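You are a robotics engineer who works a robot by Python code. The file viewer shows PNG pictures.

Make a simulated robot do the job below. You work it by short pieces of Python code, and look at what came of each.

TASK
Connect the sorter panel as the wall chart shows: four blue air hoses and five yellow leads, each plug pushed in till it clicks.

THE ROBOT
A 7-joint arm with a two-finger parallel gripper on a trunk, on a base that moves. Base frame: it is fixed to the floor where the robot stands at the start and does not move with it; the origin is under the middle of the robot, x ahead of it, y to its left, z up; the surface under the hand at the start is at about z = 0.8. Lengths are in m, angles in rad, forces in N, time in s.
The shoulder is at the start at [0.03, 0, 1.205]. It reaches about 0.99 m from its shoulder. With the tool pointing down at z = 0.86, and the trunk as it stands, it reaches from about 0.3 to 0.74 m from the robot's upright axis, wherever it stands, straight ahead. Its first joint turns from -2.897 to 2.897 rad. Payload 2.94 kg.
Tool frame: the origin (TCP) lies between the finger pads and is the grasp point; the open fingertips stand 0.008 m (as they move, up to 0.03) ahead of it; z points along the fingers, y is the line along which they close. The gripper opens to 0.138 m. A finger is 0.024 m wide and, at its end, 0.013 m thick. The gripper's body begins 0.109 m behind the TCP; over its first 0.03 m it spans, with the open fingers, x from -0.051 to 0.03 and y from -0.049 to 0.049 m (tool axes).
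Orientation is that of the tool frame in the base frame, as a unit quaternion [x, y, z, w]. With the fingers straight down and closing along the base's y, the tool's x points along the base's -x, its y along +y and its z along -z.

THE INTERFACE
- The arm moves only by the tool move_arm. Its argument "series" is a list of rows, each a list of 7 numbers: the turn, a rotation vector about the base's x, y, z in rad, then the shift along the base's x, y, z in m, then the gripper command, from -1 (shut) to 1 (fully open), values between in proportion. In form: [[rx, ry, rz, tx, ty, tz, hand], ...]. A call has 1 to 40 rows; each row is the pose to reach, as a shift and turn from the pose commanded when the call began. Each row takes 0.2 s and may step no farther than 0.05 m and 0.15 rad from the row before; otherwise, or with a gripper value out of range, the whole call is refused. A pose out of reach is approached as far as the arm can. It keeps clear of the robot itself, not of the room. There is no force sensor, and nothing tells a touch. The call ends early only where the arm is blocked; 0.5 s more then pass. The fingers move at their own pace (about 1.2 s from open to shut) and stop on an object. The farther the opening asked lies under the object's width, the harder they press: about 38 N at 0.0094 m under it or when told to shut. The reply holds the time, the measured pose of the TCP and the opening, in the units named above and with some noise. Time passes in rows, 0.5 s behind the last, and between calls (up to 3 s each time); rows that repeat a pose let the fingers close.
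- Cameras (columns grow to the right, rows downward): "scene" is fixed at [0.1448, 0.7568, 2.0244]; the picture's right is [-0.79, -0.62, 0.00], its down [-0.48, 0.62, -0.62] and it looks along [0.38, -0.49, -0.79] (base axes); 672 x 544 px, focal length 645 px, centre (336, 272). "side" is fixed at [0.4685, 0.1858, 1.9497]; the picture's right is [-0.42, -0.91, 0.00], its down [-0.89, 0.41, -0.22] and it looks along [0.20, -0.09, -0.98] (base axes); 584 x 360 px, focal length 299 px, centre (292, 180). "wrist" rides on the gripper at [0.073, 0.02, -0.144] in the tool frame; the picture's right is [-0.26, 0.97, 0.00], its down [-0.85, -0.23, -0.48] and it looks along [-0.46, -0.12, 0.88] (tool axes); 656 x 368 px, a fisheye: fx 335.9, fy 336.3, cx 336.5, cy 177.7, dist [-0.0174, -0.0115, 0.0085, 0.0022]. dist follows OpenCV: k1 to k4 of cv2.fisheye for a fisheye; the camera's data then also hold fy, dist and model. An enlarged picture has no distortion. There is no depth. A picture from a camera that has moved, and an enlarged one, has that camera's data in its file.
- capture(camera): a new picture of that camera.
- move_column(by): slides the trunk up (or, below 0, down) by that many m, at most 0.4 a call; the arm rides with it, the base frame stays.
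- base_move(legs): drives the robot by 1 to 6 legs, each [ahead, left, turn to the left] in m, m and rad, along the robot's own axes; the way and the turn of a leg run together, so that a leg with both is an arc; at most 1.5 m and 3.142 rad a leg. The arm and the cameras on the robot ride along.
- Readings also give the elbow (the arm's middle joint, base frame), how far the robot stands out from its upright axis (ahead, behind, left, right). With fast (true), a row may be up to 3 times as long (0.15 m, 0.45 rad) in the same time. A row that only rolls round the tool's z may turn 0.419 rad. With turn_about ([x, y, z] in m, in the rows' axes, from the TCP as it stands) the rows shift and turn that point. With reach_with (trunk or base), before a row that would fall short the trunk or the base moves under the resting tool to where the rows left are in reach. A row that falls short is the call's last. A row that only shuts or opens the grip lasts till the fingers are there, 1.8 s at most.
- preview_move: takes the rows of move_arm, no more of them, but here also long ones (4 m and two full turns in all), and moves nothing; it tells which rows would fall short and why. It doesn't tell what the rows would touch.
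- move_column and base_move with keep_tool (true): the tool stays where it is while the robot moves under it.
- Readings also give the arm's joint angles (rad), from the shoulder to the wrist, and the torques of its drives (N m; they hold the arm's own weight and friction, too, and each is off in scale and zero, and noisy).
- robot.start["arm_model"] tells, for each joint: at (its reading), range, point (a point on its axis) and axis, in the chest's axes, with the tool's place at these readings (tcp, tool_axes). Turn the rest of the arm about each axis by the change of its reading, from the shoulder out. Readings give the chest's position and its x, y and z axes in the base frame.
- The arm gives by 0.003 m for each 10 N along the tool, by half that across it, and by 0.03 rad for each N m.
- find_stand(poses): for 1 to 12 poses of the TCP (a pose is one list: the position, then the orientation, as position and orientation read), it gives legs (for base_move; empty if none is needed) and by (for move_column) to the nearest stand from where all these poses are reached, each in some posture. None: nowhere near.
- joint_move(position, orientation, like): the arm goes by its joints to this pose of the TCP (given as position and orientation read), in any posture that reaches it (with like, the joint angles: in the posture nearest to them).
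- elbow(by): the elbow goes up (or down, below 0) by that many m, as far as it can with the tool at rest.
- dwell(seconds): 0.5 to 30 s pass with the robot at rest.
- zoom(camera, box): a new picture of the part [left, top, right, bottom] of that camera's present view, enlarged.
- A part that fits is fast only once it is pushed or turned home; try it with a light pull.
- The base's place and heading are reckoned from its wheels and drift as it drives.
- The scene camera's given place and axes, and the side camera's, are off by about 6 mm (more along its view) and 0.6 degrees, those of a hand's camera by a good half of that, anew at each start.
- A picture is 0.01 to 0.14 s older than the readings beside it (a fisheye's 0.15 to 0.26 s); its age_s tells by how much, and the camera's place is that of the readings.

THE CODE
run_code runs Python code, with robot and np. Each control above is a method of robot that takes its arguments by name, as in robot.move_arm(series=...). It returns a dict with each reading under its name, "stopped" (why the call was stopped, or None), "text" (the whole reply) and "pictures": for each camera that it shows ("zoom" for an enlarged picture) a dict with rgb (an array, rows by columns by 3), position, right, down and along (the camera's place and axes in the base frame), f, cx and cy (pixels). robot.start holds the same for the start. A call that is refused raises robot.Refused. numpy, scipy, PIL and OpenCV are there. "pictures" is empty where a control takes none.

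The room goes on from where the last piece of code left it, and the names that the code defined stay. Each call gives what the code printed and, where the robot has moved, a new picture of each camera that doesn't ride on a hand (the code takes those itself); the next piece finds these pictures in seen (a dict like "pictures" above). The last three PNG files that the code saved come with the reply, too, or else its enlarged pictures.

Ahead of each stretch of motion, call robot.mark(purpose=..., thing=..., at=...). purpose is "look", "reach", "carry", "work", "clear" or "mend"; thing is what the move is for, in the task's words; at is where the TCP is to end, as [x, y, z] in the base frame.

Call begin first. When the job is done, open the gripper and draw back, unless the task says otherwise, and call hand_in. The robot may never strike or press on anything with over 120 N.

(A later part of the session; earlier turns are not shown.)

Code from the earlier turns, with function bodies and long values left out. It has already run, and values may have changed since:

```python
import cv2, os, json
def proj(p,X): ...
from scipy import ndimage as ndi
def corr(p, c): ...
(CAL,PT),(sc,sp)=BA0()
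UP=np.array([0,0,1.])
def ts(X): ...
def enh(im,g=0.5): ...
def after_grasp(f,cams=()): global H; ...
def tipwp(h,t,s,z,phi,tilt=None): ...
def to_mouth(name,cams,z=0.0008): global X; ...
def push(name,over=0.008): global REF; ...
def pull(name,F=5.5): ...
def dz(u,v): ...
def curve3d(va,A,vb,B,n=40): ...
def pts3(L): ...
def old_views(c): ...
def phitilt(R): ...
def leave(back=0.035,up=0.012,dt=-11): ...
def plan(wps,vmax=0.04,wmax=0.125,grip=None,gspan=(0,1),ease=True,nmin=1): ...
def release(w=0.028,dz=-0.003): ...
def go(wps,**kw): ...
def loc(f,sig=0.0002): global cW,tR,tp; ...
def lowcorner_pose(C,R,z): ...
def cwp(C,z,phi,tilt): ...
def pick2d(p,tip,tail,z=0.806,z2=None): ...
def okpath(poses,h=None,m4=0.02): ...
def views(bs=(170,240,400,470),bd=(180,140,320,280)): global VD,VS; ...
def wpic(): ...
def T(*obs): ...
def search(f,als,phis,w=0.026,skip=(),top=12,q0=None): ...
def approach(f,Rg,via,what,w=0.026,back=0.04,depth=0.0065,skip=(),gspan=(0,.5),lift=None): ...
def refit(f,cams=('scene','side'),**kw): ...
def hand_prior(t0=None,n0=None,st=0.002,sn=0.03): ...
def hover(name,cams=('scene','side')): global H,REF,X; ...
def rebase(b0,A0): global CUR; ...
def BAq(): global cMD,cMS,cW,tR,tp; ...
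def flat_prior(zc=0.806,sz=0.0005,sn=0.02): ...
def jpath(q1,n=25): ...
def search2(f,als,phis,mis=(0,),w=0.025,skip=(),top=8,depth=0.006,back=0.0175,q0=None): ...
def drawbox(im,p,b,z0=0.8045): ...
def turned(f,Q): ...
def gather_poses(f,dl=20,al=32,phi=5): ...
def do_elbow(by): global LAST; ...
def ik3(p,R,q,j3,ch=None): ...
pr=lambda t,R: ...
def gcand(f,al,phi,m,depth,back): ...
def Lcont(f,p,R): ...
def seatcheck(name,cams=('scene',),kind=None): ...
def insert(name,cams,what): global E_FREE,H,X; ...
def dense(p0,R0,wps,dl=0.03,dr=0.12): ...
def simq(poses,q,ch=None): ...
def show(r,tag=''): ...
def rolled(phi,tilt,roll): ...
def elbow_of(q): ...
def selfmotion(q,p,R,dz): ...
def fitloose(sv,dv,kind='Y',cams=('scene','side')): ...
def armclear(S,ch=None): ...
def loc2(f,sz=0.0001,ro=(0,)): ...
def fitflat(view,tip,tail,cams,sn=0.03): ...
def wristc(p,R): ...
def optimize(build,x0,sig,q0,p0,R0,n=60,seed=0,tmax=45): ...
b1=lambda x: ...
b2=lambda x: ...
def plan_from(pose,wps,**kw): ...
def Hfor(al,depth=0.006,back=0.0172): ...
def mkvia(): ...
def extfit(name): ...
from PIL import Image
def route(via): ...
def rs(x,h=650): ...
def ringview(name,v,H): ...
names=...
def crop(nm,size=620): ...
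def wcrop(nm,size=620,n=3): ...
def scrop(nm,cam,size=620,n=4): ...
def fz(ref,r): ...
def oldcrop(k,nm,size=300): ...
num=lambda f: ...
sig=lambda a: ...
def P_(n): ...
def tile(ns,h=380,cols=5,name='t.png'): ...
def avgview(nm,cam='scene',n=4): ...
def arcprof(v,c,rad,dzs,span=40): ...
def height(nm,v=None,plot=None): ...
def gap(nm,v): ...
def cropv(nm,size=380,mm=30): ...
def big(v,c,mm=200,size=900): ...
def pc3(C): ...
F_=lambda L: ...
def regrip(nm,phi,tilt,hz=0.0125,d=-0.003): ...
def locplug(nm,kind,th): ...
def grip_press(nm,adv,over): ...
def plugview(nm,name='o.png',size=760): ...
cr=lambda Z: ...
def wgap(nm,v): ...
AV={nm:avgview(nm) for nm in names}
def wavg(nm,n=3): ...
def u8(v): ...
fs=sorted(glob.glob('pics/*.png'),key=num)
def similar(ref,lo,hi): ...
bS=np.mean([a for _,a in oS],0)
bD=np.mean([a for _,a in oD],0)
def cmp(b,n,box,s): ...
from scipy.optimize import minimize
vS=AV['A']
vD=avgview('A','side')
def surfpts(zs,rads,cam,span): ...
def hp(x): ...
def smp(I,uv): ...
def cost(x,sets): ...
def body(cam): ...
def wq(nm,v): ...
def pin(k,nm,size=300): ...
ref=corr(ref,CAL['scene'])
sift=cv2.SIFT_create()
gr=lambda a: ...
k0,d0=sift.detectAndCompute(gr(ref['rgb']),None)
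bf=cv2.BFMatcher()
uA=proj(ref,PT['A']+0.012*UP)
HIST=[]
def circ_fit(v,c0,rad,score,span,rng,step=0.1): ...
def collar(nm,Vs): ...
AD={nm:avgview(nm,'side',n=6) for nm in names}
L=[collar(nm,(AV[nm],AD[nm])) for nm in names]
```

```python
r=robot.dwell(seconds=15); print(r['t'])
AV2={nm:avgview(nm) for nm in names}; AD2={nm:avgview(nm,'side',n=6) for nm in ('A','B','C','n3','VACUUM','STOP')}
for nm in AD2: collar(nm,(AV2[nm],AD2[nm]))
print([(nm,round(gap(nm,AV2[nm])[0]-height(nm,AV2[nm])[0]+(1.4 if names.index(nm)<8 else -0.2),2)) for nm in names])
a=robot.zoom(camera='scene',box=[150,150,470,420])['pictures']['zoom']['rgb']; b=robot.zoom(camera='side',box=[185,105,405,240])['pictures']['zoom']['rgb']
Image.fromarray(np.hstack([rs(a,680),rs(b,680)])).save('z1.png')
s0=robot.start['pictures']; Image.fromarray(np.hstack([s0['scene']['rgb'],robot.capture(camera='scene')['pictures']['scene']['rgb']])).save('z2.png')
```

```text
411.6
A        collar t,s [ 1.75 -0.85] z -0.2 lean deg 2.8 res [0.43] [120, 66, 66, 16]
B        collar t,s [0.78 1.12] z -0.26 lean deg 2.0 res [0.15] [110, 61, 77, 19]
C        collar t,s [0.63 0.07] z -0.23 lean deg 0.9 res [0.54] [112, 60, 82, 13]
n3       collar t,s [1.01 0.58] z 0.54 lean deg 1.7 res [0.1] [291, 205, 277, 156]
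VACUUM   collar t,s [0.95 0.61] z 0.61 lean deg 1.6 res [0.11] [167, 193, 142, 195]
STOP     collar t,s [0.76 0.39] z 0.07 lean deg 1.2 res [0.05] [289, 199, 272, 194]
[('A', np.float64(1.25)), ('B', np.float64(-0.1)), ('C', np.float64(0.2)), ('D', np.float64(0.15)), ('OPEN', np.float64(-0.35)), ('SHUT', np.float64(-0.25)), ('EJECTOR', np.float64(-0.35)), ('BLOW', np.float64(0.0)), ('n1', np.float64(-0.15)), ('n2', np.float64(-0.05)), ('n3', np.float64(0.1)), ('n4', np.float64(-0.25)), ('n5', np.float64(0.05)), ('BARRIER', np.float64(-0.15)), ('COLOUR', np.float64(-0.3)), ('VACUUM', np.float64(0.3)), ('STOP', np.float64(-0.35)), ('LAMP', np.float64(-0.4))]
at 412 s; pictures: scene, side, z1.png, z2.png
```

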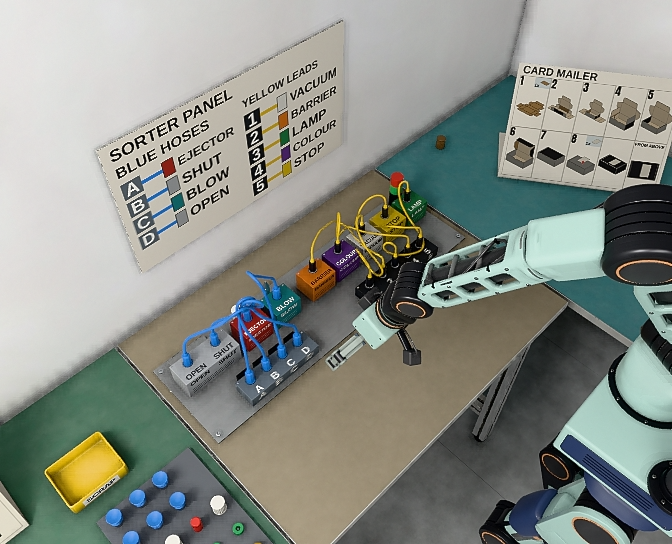

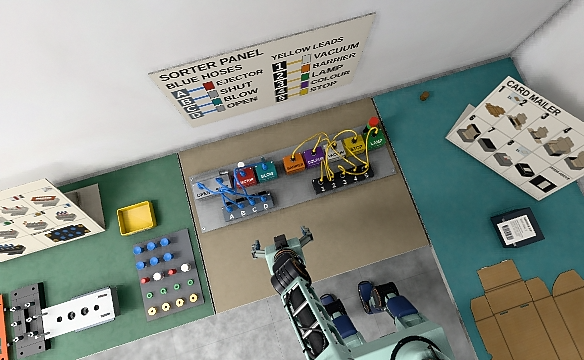

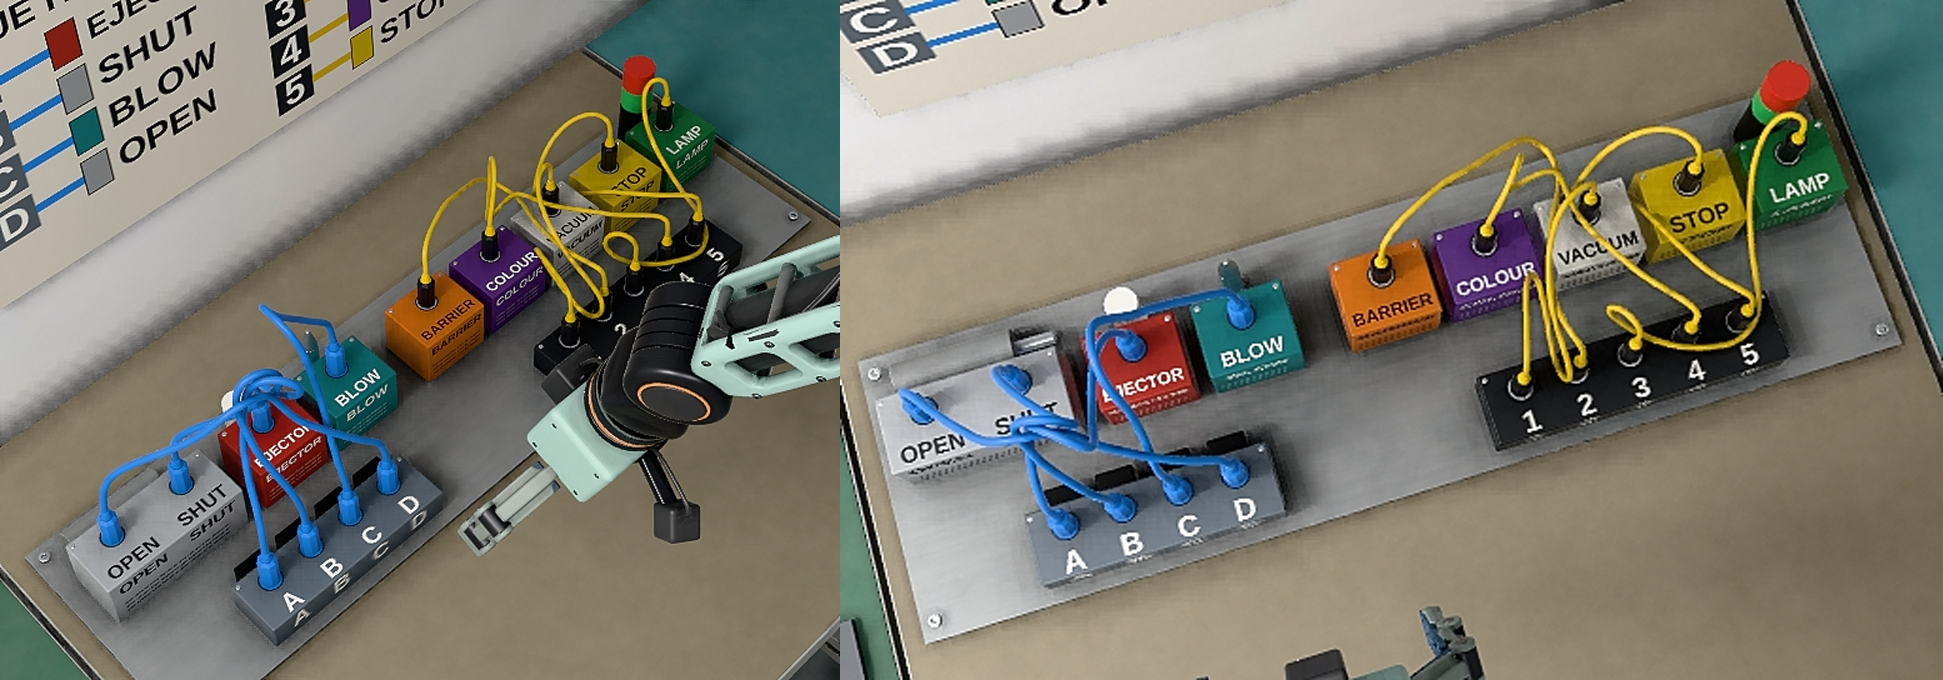

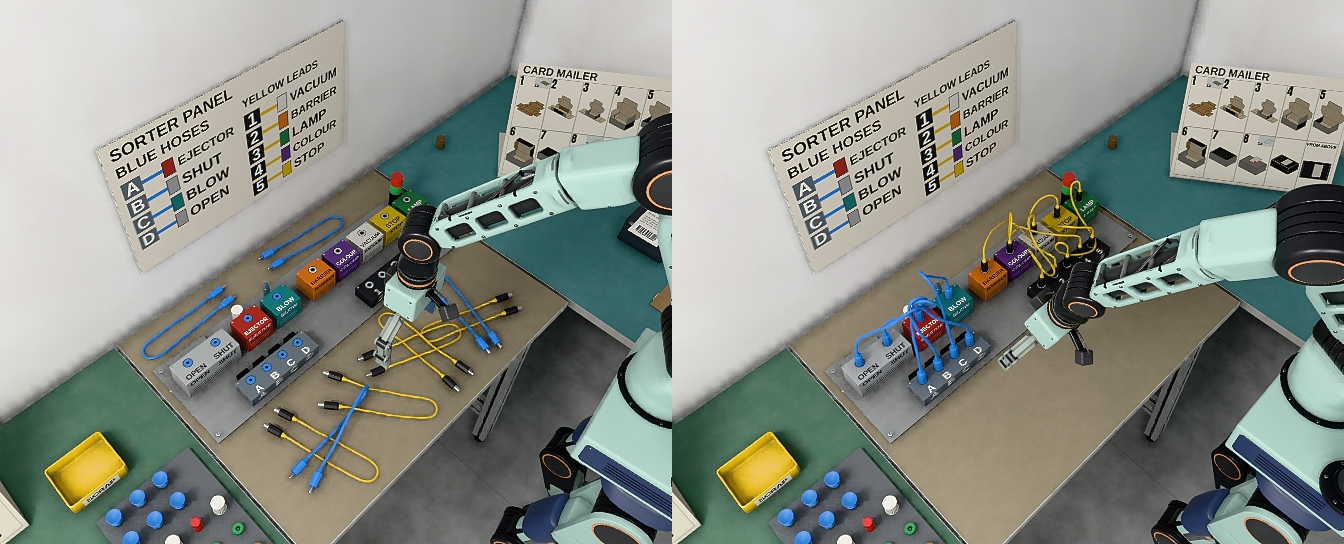

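Request:
hand_in()

```text
Handed in.
```

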